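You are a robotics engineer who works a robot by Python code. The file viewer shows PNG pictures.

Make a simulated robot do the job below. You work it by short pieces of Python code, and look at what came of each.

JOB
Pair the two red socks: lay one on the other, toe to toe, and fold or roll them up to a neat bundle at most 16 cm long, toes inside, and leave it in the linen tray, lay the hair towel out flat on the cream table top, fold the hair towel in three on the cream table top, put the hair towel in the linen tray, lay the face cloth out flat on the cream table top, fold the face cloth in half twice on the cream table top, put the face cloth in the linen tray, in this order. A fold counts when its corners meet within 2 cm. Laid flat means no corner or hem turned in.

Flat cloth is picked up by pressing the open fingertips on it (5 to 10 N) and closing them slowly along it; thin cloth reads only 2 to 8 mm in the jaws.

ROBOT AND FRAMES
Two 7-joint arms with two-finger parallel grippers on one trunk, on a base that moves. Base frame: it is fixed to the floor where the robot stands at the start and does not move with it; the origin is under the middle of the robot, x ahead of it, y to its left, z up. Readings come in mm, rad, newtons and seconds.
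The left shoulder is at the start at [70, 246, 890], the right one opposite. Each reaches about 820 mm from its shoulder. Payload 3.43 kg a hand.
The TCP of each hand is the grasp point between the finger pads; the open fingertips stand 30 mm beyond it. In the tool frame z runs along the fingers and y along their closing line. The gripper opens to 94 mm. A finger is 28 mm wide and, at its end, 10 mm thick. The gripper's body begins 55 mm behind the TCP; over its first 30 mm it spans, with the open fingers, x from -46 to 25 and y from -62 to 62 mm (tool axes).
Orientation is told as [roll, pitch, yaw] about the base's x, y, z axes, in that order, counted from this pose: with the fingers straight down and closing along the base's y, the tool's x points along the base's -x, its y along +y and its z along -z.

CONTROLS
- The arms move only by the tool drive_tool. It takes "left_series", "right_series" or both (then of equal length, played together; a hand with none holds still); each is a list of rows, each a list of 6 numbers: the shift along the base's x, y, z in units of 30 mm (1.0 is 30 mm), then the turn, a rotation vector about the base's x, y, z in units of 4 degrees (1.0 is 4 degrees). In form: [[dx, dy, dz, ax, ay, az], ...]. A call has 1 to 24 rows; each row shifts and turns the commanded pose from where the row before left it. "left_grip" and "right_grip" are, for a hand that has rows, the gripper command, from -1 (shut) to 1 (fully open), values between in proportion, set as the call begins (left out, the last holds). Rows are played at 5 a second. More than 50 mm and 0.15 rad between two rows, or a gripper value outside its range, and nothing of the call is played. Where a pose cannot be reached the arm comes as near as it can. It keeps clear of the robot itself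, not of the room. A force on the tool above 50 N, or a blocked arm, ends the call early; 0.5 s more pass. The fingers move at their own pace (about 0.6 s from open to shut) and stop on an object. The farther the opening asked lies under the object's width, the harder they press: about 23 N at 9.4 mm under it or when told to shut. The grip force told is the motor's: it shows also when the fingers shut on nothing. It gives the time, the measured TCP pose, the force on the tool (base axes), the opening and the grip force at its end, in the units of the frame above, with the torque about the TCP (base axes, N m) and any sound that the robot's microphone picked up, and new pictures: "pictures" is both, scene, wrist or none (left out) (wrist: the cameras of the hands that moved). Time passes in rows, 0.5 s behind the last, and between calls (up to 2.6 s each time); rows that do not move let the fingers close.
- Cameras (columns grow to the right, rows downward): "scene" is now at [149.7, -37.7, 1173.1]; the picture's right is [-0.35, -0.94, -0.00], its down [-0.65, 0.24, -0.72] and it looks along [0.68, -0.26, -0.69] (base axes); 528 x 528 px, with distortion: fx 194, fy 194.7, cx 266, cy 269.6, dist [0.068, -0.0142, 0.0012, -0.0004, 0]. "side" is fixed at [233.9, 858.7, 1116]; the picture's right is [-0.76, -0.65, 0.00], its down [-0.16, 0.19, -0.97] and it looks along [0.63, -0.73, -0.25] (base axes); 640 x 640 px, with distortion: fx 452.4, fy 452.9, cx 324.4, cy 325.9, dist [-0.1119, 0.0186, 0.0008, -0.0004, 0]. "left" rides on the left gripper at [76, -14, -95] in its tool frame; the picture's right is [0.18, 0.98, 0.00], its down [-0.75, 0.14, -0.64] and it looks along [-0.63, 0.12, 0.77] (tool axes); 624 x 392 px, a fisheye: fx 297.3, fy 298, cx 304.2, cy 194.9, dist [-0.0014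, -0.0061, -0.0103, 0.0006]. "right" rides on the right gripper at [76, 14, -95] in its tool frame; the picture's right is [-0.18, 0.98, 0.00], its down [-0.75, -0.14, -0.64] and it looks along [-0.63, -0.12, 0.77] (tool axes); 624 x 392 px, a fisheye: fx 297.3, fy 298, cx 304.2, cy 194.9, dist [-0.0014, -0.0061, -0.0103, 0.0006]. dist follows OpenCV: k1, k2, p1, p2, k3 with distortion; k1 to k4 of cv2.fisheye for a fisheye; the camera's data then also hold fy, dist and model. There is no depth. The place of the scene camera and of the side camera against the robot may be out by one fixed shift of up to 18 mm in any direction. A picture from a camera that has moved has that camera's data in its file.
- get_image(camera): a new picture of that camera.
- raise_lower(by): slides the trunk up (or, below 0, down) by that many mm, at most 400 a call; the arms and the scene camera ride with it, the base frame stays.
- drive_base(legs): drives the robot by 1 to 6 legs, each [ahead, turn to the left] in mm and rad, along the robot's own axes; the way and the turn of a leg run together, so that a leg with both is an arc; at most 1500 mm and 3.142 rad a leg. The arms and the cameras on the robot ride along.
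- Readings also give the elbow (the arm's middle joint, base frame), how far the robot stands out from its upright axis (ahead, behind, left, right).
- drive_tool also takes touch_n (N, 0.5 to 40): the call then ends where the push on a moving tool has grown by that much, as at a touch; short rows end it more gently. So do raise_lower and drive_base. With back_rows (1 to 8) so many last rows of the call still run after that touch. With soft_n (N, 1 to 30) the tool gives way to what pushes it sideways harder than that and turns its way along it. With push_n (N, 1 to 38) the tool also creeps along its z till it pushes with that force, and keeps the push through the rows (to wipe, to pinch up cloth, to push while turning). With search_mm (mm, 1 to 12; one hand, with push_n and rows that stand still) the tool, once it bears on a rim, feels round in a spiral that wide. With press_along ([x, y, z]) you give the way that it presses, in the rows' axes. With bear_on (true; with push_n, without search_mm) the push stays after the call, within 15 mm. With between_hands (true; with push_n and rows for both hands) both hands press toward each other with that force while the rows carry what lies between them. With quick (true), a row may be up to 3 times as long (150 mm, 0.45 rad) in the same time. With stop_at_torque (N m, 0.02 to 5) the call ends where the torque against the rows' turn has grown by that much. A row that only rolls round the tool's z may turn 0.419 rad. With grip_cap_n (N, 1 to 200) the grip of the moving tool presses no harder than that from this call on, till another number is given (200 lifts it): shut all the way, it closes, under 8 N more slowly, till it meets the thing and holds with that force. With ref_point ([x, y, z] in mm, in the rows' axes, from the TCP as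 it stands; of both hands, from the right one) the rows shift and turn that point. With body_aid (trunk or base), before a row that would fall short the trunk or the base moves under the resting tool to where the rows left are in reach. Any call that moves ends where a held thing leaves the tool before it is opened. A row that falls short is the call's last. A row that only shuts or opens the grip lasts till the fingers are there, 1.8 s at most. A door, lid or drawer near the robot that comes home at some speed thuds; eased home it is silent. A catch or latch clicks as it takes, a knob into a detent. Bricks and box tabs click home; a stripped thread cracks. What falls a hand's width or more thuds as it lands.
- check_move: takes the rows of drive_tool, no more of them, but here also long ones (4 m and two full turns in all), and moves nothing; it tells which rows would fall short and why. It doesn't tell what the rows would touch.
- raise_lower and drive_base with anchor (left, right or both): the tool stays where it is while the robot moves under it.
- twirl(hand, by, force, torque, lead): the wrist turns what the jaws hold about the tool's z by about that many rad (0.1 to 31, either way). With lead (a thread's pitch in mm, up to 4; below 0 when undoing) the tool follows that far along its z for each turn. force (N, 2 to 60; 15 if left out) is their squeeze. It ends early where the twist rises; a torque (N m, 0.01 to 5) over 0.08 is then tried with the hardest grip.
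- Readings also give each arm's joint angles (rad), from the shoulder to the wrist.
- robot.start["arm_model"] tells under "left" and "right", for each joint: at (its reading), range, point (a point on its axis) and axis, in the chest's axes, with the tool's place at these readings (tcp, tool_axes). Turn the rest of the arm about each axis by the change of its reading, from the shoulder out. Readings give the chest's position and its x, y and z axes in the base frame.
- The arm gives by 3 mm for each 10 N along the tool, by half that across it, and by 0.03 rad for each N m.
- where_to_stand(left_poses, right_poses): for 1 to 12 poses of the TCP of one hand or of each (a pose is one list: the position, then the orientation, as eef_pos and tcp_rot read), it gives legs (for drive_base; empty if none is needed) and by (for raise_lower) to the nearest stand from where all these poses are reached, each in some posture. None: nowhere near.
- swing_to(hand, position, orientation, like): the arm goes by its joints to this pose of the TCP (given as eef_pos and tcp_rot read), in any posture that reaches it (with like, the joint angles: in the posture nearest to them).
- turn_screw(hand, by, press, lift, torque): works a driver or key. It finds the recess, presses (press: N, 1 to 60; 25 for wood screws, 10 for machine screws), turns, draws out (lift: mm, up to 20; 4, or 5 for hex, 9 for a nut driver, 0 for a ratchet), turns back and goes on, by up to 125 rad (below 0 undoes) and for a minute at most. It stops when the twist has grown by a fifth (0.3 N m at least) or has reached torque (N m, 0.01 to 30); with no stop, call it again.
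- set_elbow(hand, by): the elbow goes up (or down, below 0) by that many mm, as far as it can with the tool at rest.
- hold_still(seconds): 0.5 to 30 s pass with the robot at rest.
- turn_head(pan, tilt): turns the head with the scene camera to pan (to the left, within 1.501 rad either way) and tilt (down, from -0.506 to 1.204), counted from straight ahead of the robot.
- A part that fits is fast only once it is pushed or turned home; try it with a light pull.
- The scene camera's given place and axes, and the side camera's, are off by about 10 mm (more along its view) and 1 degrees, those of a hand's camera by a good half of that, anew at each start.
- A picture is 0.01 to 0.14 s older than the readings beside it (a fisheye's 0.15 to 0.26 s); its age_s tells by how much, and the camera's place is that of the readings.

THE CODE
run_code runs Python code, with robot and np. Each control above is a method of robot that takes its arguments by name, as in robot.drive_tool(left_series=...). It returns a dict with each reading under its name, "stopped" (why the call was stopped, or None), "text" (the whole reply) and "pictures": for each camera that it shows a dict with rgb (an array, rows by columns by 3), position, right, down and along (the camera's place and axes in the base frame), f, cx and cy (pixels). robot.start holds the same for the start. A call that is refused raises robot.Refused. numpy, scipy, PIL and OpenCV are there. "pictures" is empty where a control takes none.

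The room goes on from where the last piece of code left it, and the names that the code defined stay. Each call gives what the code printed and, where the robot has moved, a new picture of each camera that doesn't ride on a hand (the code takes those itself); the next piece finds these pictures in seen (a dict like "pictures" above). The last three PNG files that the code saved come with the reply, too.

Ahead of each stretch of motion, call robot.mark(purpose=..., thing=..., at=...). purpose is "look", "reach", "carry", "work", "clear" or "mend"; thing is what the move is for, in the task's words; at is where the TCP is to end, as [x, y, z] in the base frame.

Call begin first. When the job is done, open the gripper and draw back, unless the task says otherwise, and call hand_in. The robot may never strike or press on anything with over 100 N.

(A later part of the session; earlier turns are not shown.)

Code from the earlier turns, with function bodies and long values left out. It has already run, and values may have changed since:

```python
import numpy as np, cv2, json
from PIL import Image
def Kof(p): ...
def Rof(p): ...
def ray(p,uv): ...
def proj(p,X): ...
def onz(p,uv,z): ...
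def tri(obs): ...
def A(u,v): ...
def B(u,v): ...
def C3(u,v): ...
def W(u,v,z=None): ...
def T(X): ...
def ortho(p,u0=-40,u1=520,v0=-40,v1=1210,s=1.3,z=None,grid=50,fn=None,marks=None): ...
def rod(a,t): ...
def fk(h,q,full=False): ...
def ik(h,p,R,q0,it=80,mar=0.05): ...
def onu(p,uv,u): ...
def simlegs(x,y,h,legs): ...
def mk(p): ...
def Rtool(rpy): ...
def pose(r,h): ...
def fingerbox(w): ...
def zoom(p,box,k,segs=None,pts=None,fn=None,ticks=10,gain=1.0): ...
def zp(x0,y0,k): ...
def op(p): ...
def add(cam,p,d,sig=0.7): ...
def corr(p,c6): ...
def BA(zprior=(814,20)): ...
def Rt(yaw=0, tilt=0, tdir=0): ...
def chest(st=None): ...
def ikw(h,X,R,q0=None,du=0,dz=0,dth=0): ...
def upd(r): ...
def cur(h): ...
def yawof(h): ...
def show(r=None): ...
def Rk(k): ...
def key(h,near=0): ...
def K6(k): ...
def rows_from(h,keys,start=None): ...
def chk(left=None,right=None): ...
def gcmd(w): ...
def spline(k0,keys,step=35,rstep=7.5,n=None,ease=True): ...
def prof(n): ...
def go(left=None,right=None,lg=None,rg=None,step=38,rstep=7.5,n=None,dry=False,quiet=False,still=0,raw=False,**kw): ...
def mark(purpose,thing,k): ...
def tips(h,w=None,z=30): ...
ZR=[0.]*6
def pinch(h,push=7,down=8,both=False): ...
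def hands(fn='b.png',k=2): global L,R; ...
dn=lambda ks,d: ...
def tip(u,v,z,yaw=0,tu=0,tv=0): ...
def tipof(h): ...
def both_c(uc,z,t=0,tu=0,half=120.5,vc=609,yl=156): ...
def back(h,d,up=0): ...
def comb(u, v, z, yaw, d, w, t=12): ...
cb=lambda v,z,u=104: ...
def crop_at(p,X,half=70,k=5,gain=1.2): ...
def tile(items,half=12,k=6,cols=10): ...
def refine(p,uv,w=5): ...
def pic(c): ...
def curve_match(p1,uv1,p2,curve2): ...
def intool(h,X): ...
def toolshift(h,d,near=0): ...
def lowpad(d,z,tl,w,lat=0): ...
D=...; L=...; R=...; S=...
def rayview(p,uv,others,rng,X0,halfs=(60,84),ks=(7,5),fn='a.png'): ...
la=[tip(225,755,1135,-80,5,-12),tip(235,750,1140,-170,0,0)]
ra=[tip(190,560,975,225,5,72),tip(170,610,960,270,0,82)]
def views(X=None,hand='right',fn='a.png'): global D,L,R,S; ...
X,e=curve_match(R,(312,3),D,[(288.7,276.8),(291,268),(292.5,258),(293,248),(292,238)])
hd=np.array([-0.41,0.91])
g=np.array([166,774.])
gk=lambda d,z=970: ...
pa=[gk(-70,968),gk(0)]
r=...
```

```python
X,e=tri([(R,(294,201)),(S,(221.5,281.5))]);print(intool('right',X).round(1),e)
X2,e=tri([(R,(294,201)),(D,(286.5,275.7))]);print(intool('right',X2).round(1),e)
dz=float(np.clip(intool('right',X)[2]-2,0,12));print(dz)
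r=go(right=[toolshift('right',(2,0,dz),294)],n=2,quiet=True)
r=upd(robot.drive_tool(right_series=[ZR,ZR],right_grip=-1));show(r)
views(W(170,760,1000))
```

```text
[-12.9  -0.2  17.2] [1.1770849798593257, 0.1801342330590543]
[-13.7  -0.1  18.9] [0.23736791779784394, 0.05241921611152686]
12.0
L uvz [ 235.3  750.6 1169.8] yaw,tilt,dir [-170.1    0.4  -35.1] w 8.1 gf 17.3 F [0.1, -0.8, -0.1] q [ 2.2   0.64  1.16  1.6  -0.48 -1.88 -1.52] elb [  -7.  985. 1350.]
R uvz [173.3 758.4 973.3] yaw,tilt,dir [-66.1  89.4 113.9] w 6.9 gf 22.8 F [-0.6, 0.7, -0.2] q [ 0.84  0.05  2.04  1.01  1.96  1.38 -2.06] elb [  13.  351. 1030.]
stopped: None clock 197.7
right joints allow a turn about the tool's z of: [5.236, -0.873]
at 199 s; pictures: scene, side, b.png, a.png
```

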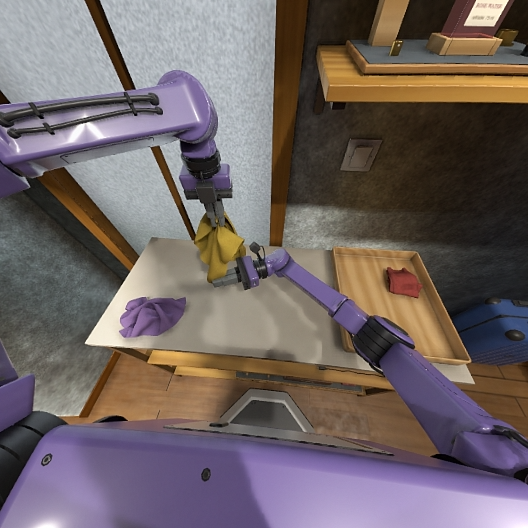

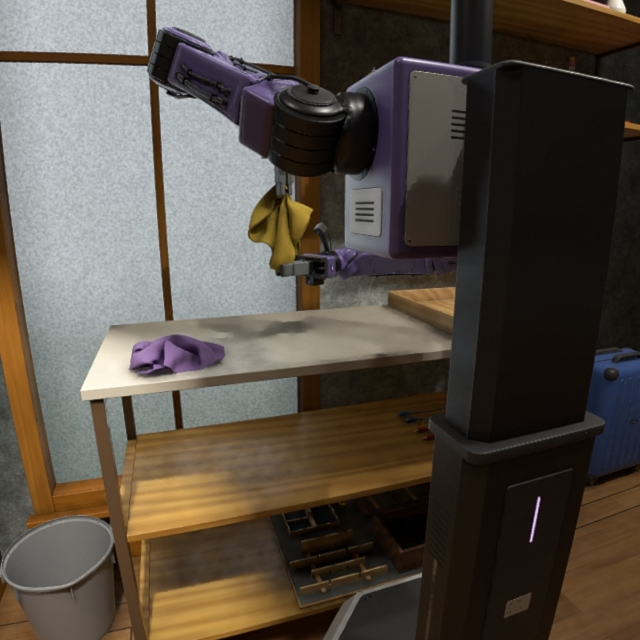

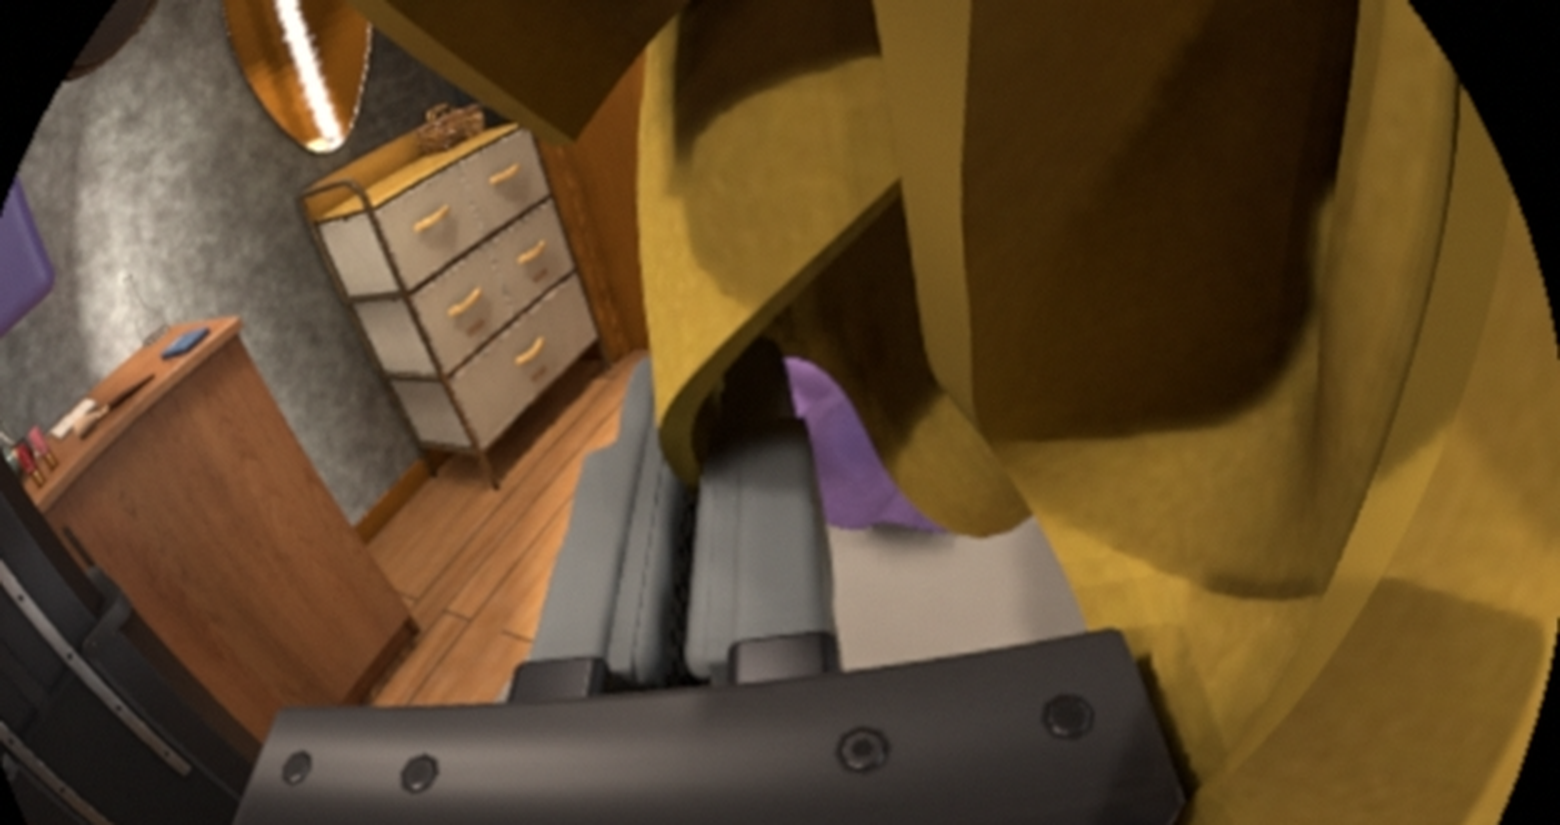

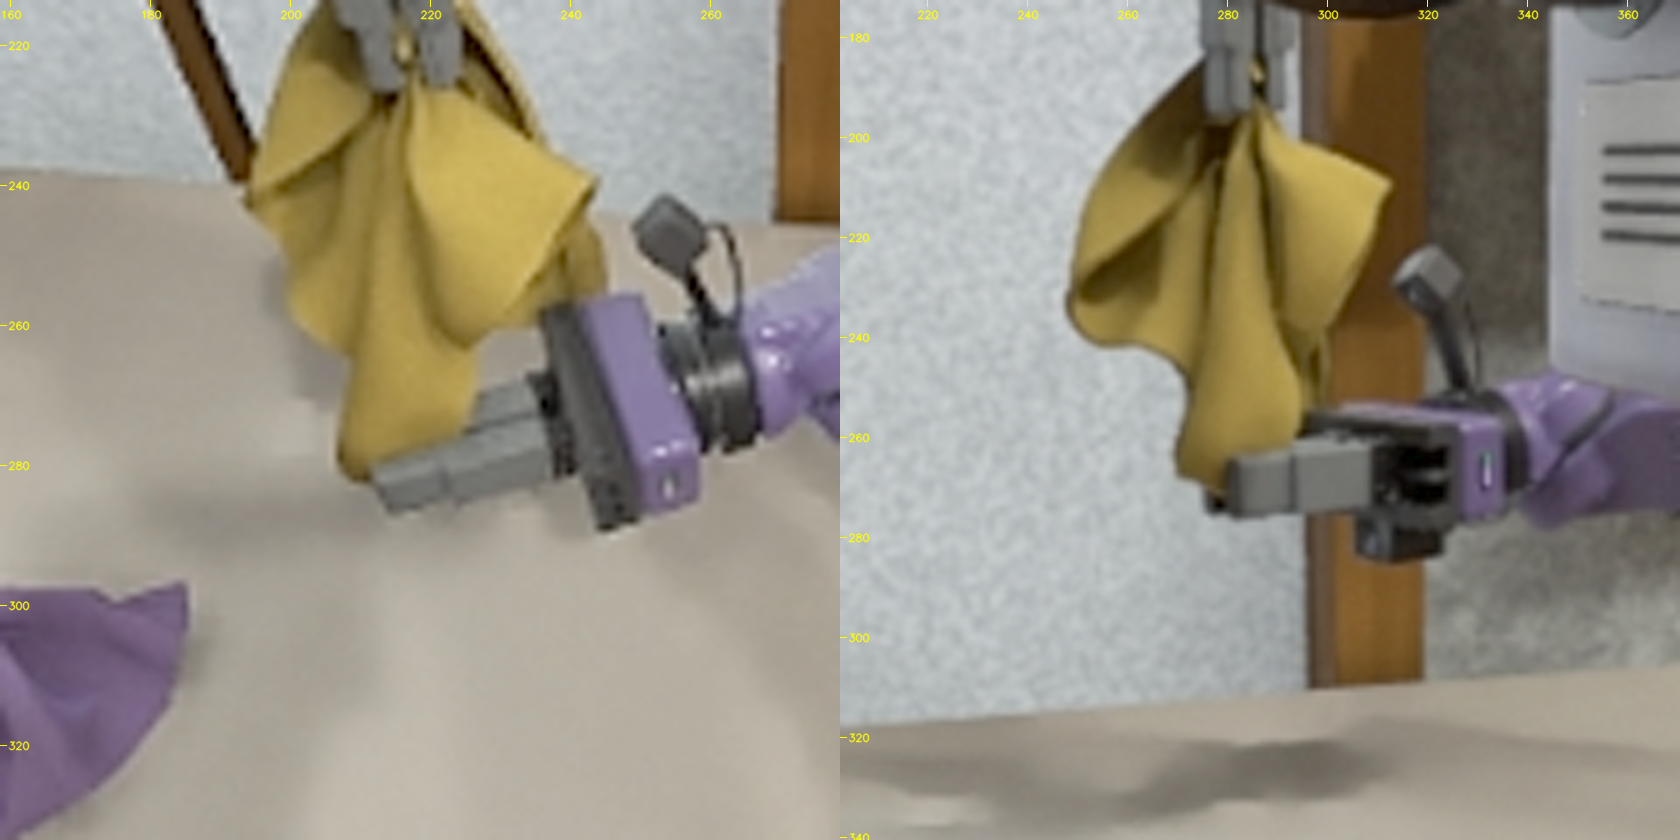

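```python
import inspect
show()
views(W(220,740,1050),'right')
Image.fromarray(np.hstack([cv2.resize(S['rgb'],(800,800),interpolation=cv2.INTER_CUBIC),cv2.resize(D['rgb'],(800,800),interpolation=cv2.INTER_CUBIC)])).save('c.png')
print(T(S['position']),T(D['position']))
```

```text
L uvz [ 235.3  750.6 1169.8] yaw,tilt,dir [-170.1    0.4  -35.1] w 8.1 gf 17.3 F [0.1, -0.8, -0.1] q [ 2.2   0.64  1.16  1.6  -0.48 -1.88 -1.52] elb [  -7.  985. 1350.]
R uvz [173.3 758.4 973.3] yaw,tilt,dir [-66.1  89.4 113.9] w 6.9 gf 22.8 F [-0.6, 0.7, -0.2] q [ 0.84  0.05  2.04  1.01  1.96  1.38 -2.06] elb [  13.  351. 1030.]
[-138.40731505  595.10502155 1471.22815114] [-831.16650375 1011.31878871 1112.04152882]
at 200 s; pictures: b.png, a.png, c.png
```

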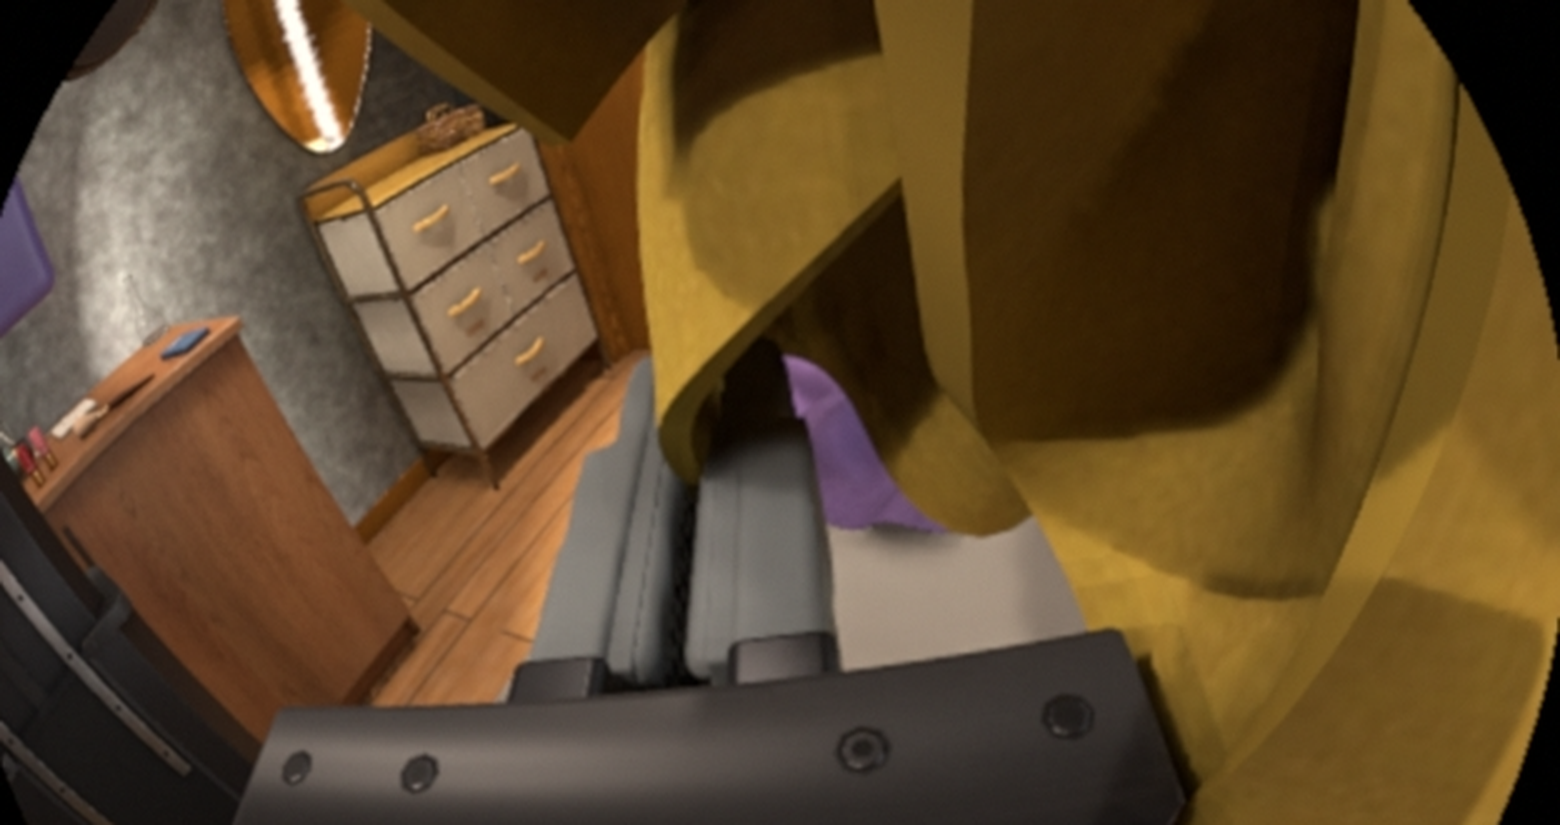

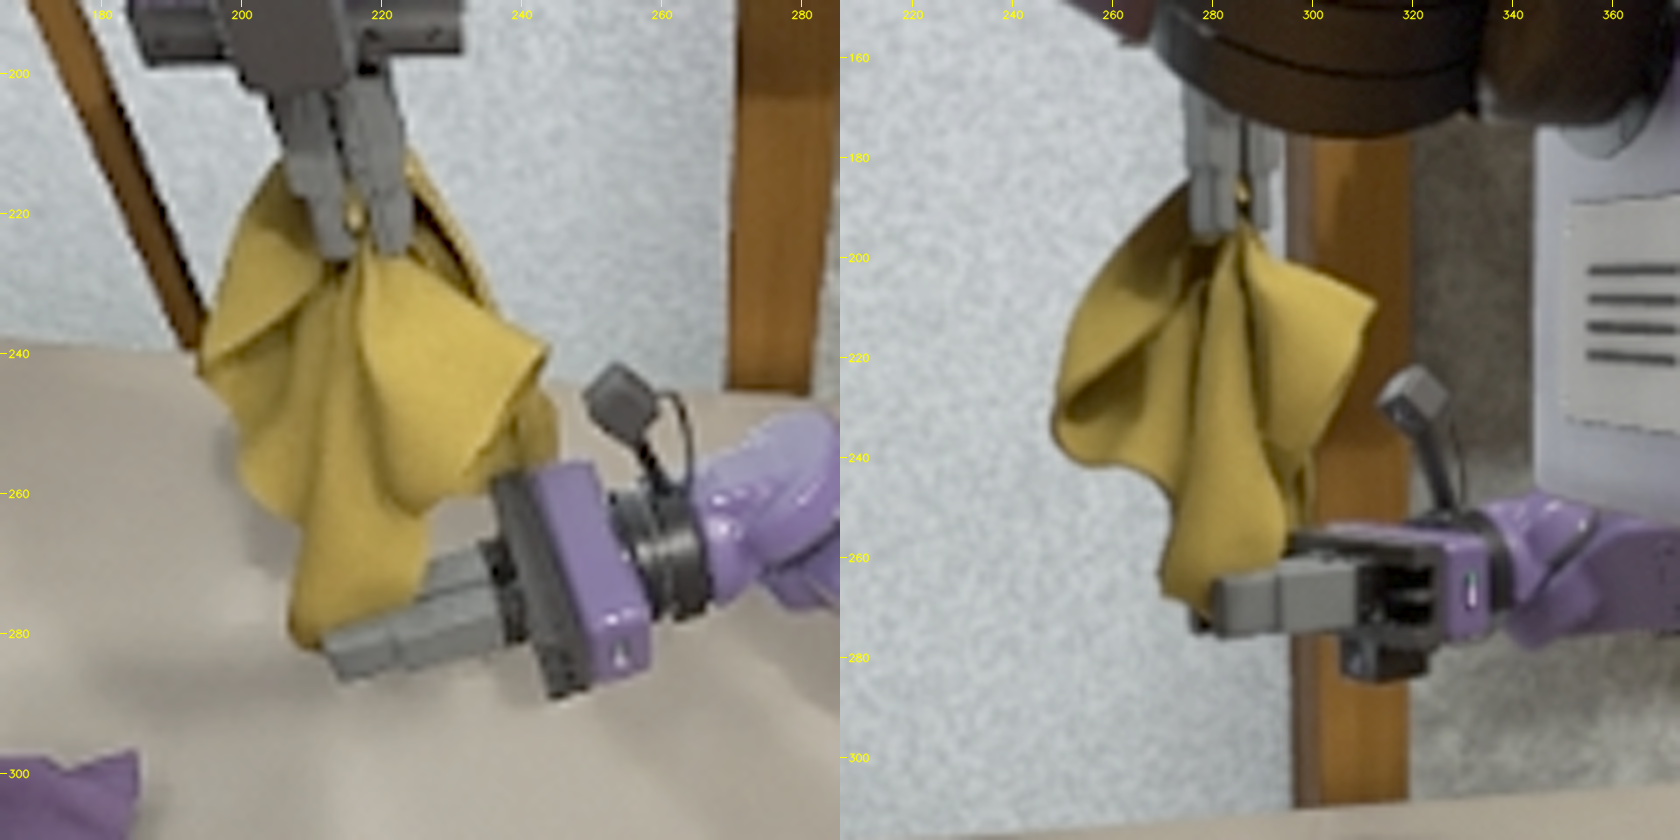

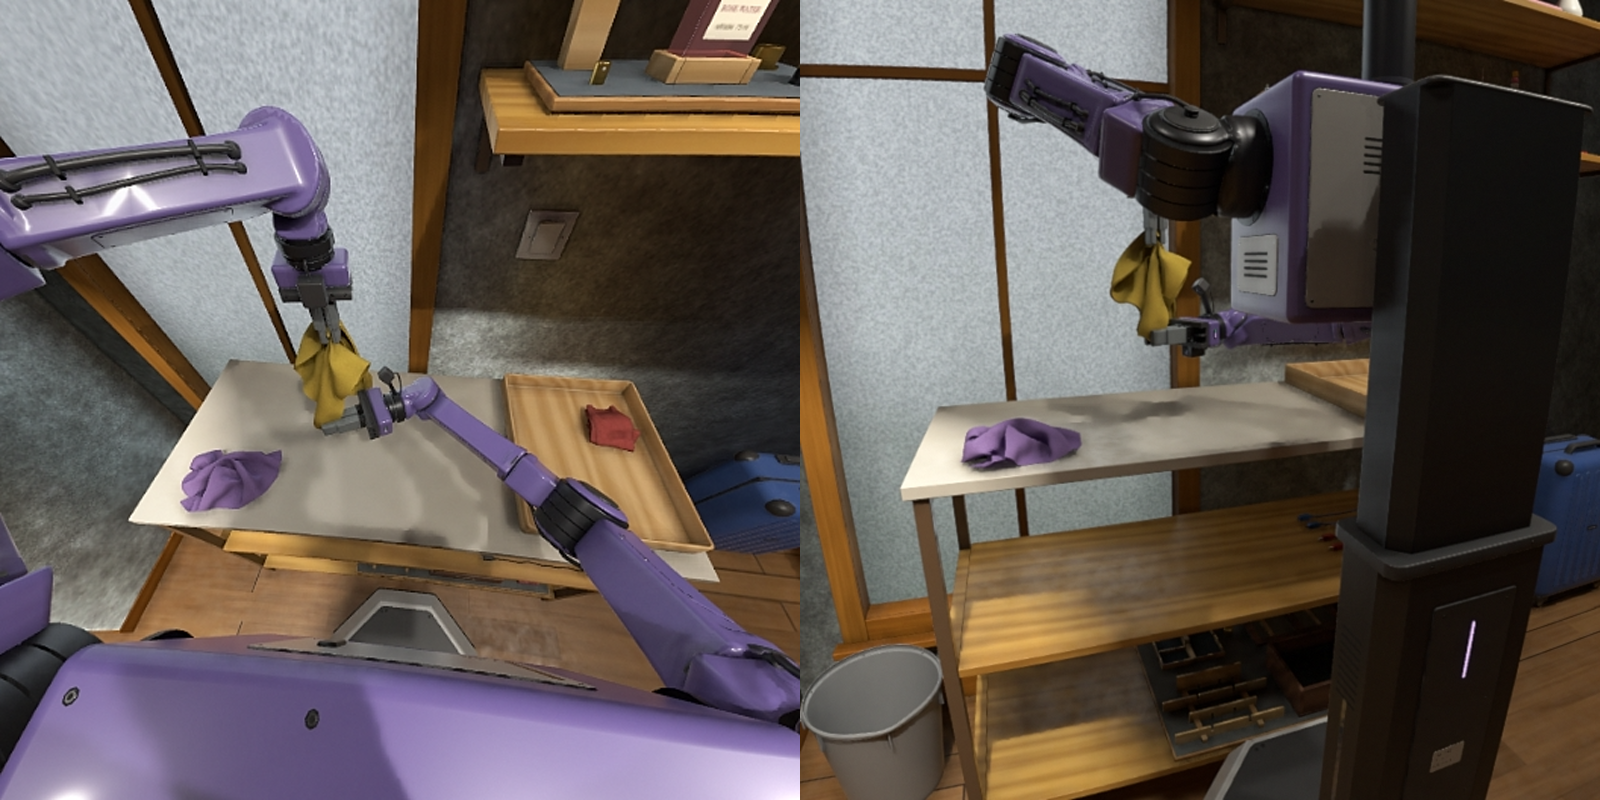

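```python
print(key('left',-170).round(1),key('right',294).round(1))
L1=[(205,765,1225,-165,0,0),(165,785,1275,-160,0,0)]
R1=[(140,670,1070,285,-20,62),(115,610,1235,265,0,30)]
go(left=L1,right=R1,dry=True)
L2=[(150,830,1240,-100,0,-5),(120,850,1130,0,0,-25),(100,830,1010,90,0,-55)]
R2=[(110,590,1300,190,0,15),(110,590,1335,100,0,10)]
chk(left=L1+L2[:2]+L2[2:],right=R1+[R2[0],(110,590,1320,145,0,12),R2[1]])
```

```text
[ 2.3530e+02  7.5060e+02  1.1698e+03 -1.7010e+02  3.0000e-01 -2.0000e-01] [173.3 758.4 973.3 293.9 -36.3  81.7]
12 rows: every row is in reach
every row is in reach
at 200 s; pictures: scene, side
```

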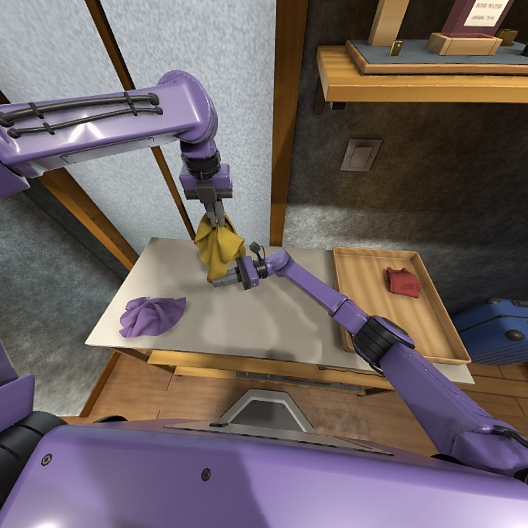

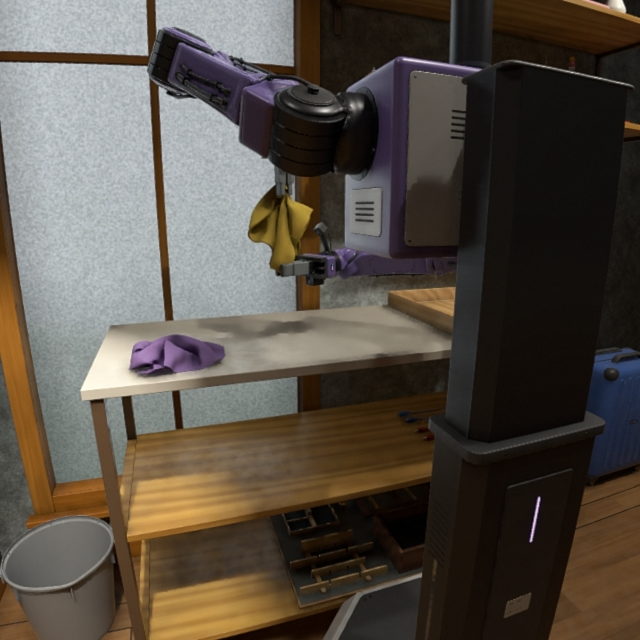

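```python
def sep(Ls,Rs,n=10):
    fl,a=spline(key('left',Ls[0][3]),[K6(k) for k in Ls],38,7.5);fr,b=spline(key('right',Rs[0][3]),[K6(k) for k in Rs],38,7.5)
    s=np.linspace(0,1,n+1);A=np.array(fl(s*a));B=np.array(fr(s*b))
    return np.linalg.norm(A[:,:3]-B[:,:3],axis=1).round()
L1=[(205,762,1215,-165,0,0),(165,785,1265,-160,0,0)]
R1=[(145,675,1080,285,-20,62),(118,615,1230,265,0,30)]
d=sep(L1,R1);print(d)
if d.max()<212:
    mark('work','hair towel',R1[-1])
    r=go(left=L1,right=R1)
    views(W(140,700,1150),'right')
```

```text
[206. 191. 179. 172. 167. 164. 165. 167. 171. 176. 180.]
L uvz [ 165.2  785.4 1265.9] yaw,tilt,dir [-160.3    0.3  146.6] w 8.1 gf 17.4 F [-1.3, -1.0, -0.2] q [ 2.52  0.76  1.09  1.72 -0.17 -2.12 -1.23] elb [ -73. 1011. 1394.]
R uvz [ 118.3  613.  1231. ] yaw,tilt,dir [-95.1  30.   90.4] w 7.4 gf 23.1 F [0.0, 0.5, 0.3] q [ 1.77  0.55  1.88  1.88  1.46  1.66 -0.56] elb [  42.  214. 1274.]
stopped: None clock 203.1
left joints allow a turn about the tool's z of: [2.443, -4.712]
right joints allow a turn about the tool's z of: [4.189, -2.443]
at 204 s; pictures: scene, side, b.png, a.png
```

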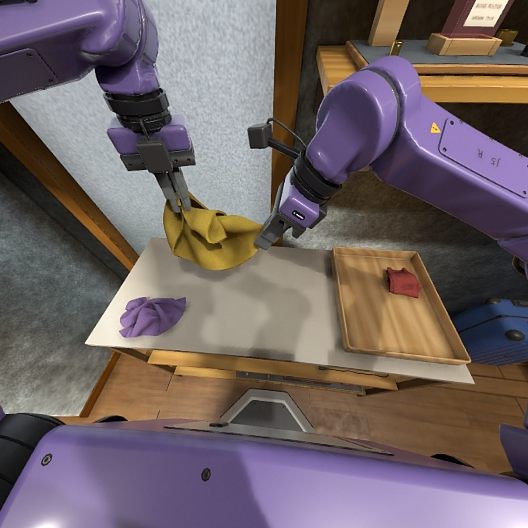

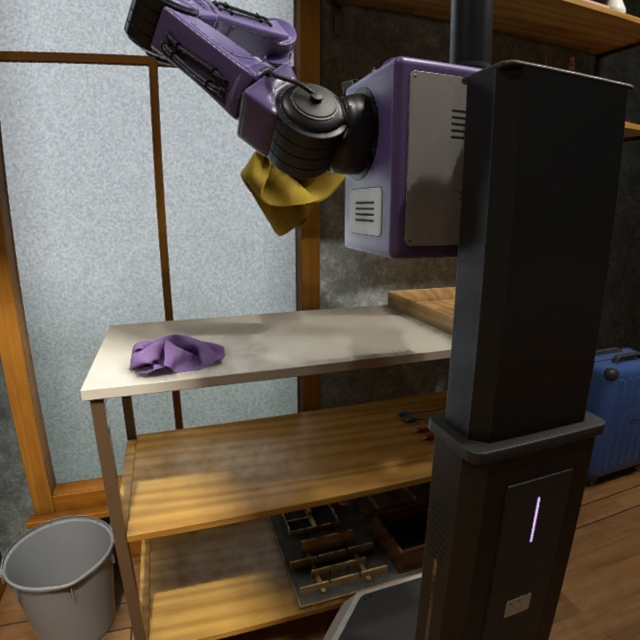

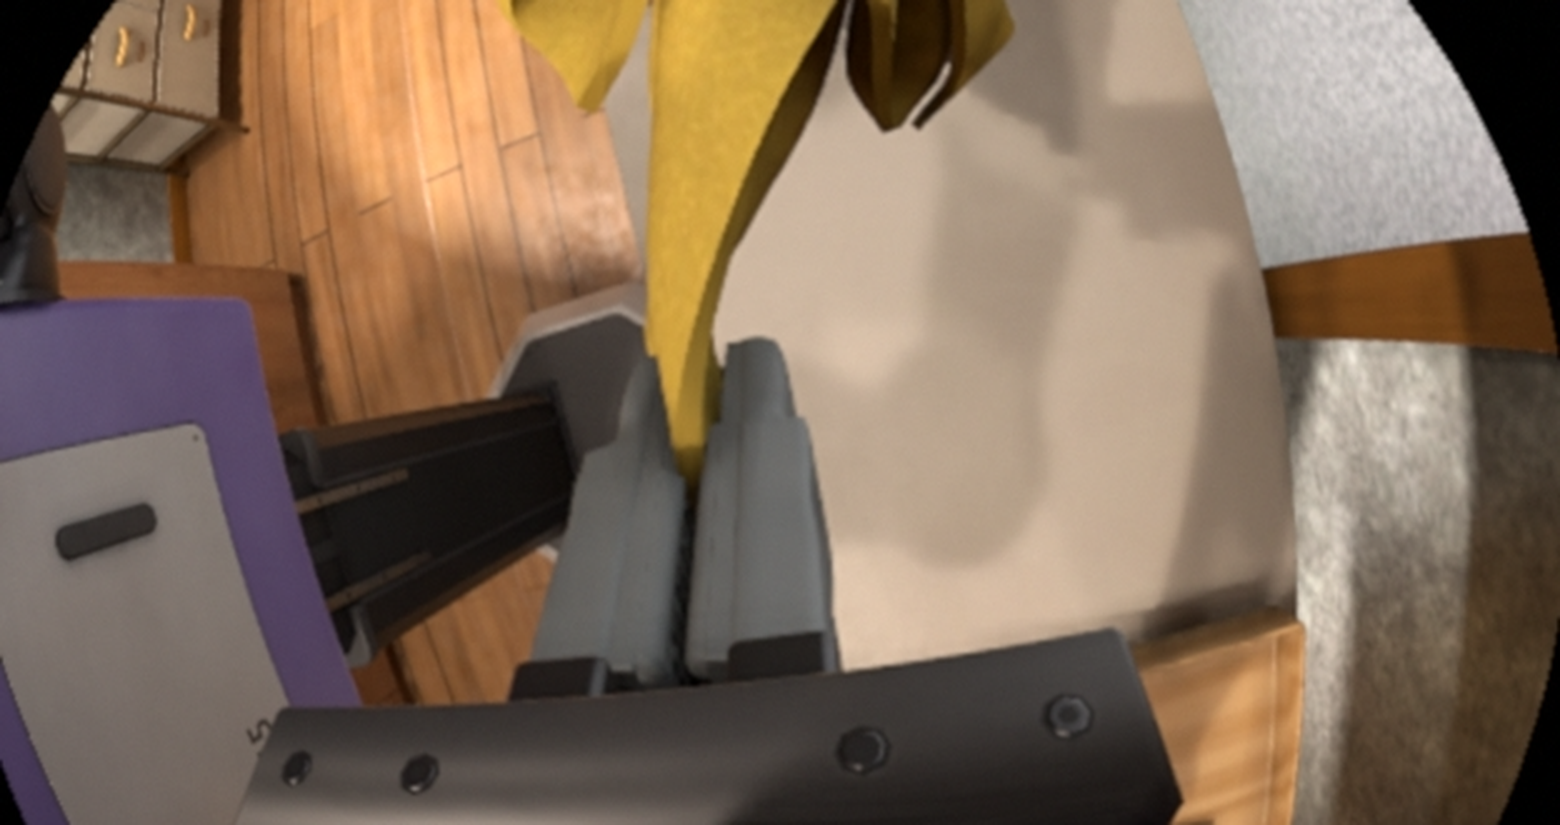

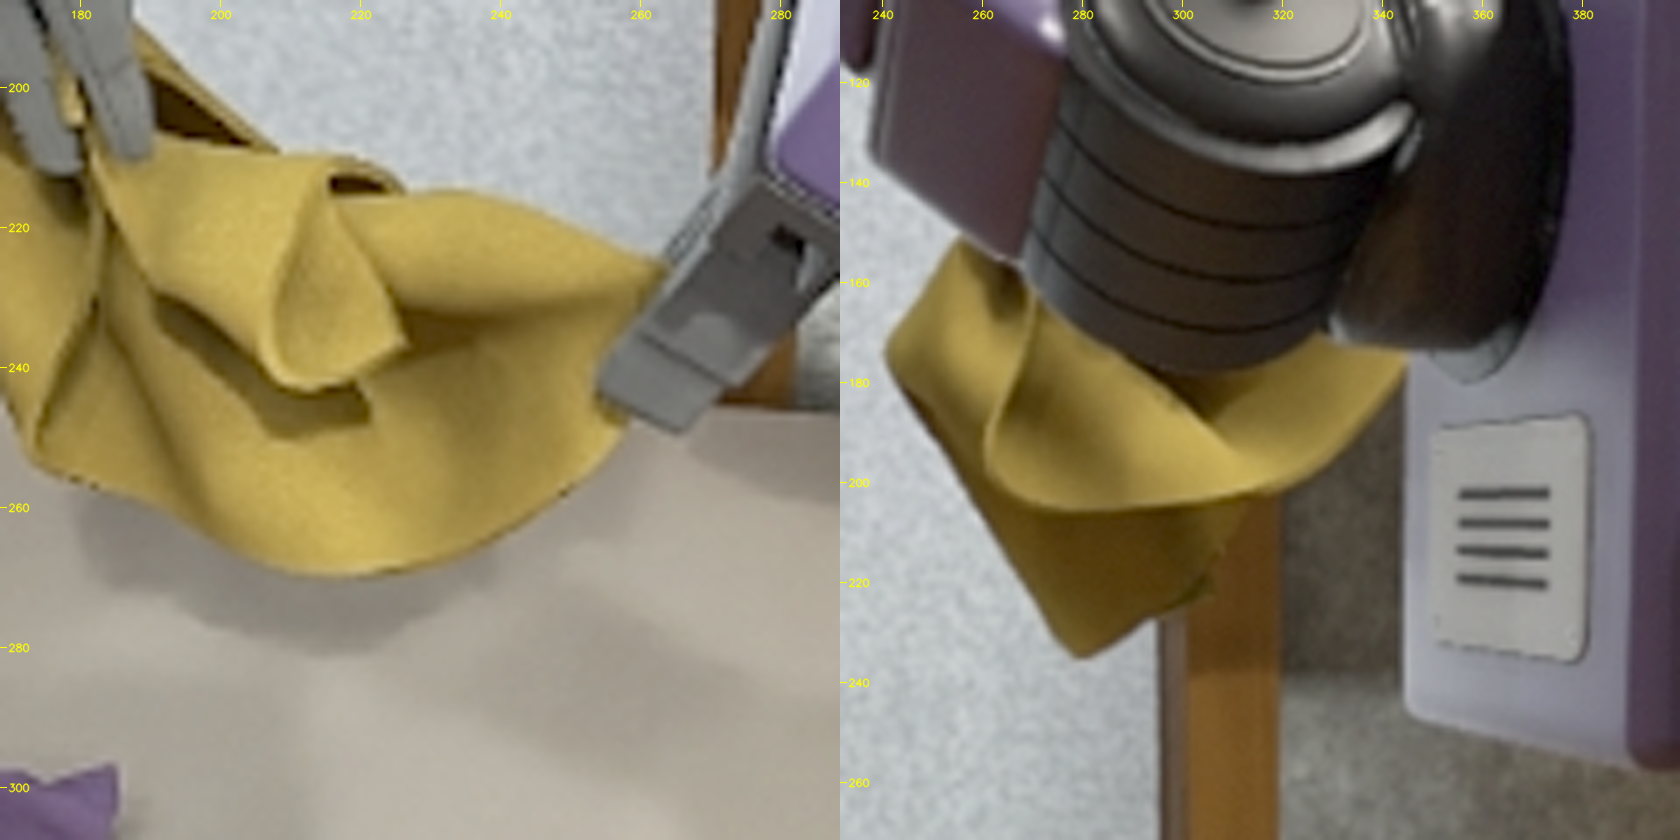

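```python
L2=[(155,835,1270,-125,0,-3),(125,870,1160,-10,0,-20),(105,850,1020,90,0,-55)]
R2=[(112,600,1300,200,0,18),(110,595,1335,100,0,10)]
r=go(left=L2,right=R2,dry=True)
if 'every row' in r['text']:
    mark('reach','hair towel',L2[-1])
    r=go(left=L2,right=R2,lg=60)
    views(W(110,600,1050),'left')
```

```text
37 rows: every row is in reach
L uvz [ 104.3  848.1 1017.5] yaw,tilt,dir [ 90.1  54.8 -90.1] w 60.0 gf 0.1 F [0.3, -0.4, 0.4] q [ 2.5   1.67  0.42  2.06 -0.42 -1.32  2.08] elb [-202. 1121. 1186.]
R uvz [ 110.6  597.1 1333.9] yaw,tilt,dir [100.2  10.1  90.5] w 7.1 gf 23.3 F [0.0, -0.3, -1.3] q [2.14 0.33 1.81 1.5  1.33 2.29 1.93] elb [  24.  279. 1372.]
stopped: None clock 212.8
left joints allow a turn about the tool's z of: [5.411, -0.873]
right joints allow a turn about the tool's z of: [1.047, -4.887]
at 214 s; pictures: scene, side, b.png, a.png
```

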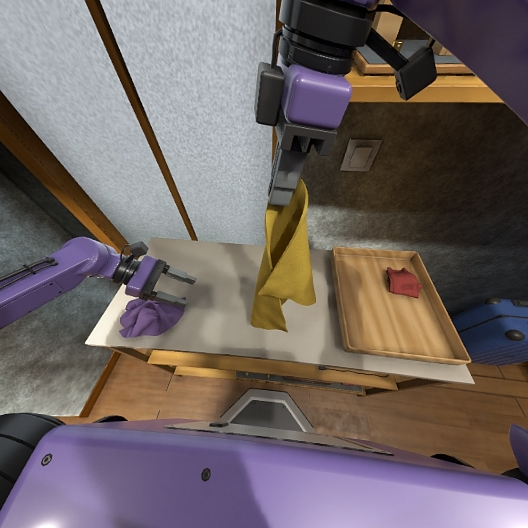

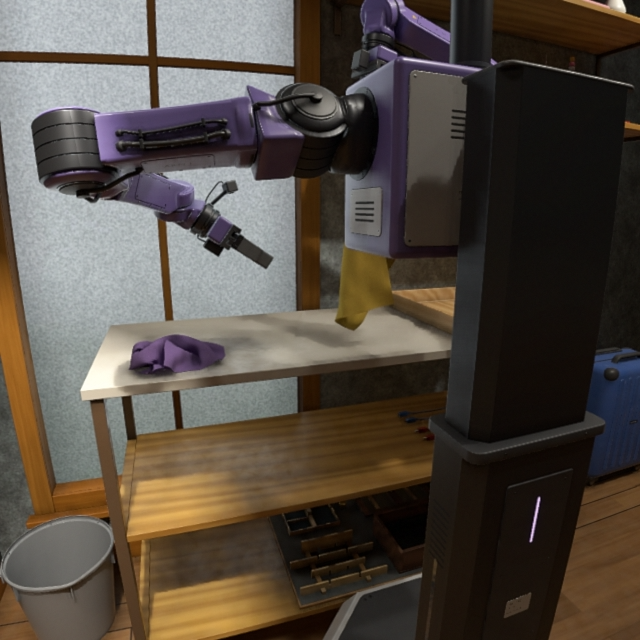

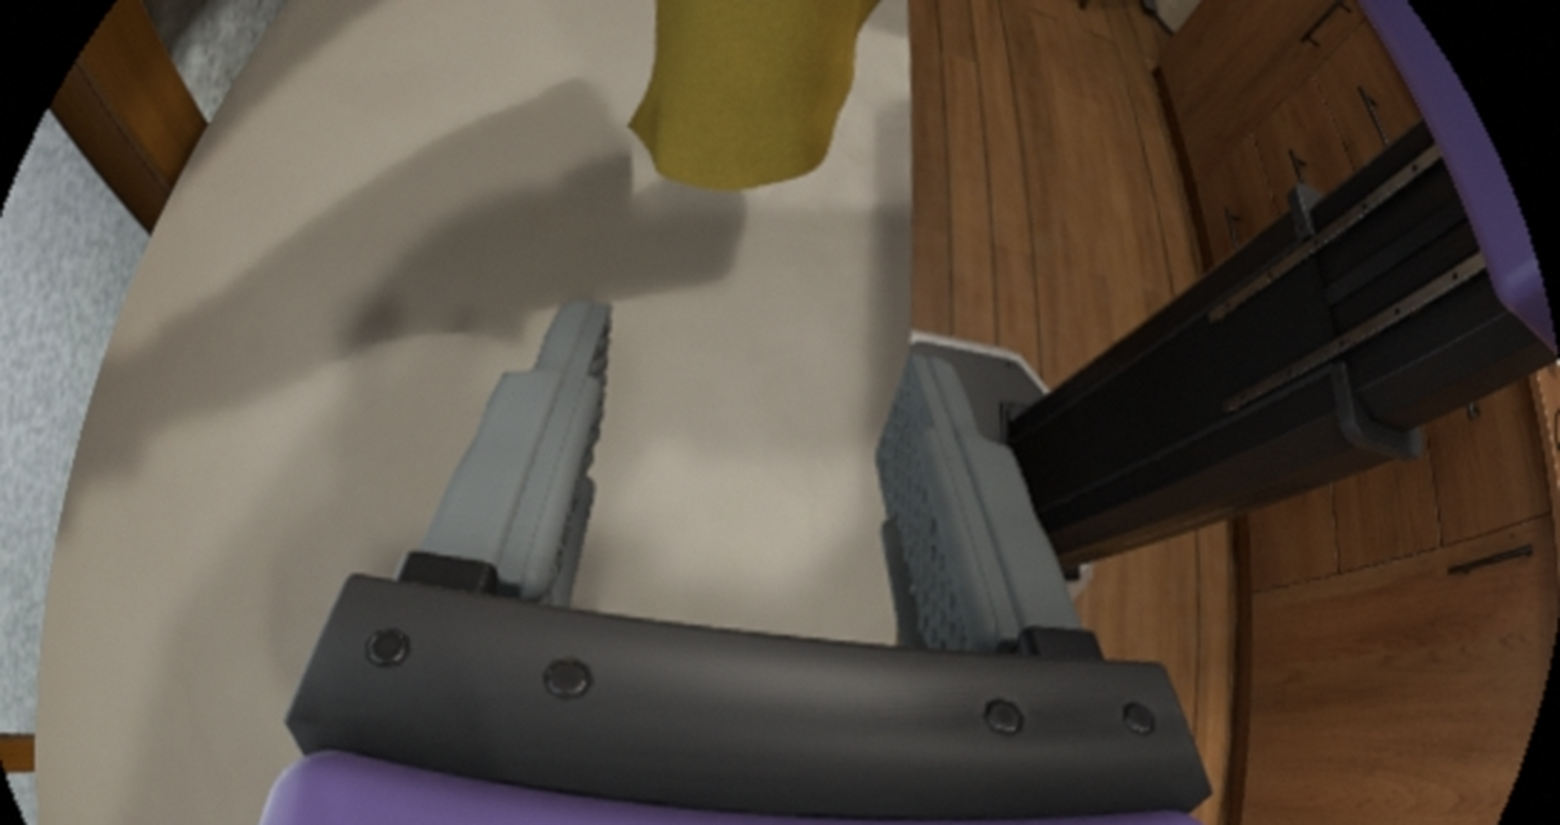

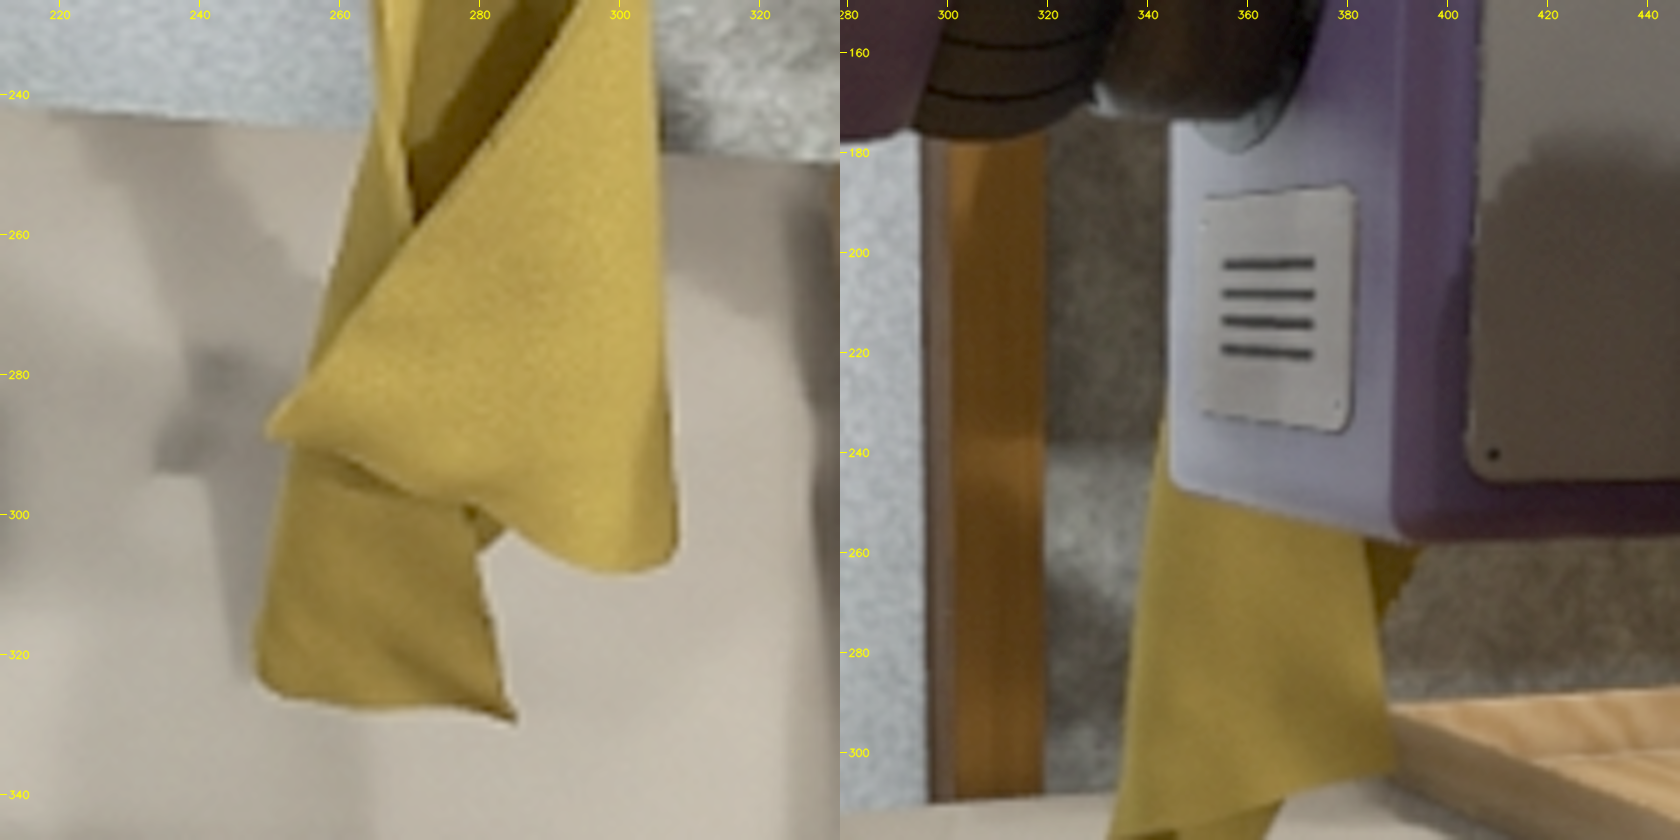

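```python
Image.fromarray(np.hstack([zoom(S,(235,170,325,340),6,gain=1.4),zoom(D,(320,230,422,400),6,gain=1.6)])).save('a.png')
Image.fromarray(np.vstack([cv2.resize(L['rgb'][:200,150:462],None,fx=4,fy=4,interpolation=cv2.INTER_CUBIC)[:400],cv2.resize(R['rgb'],None,fx=2,fy=2,interpolation=cv2.INTER_CUBIC)])).save('b.png')
XA,e=tri([(S,(285.3,329.3)),(D,(389.5,303.5))]);print('A',T(XA).round(),e)
XD,e=tri([(S,(280,305.5)),(L,(252,50))]);print('D',T(XD).round(),e,proj(D,XD))
B=cur('right')[0]
print(np.linalg.norm(XA-B),np.linalg.norm(XD-B))
```

```text
A [ 61. 554. 901.] [0.025543381943753534, 0.020825789313268877]
D [178. 572. 797.] [1.6689245518203832, 3.966956534959202] [[360.8242781  334.88615642]]
438.3088123906599 541.549891829426
at 214 s; pictures: a.png, b.png
```

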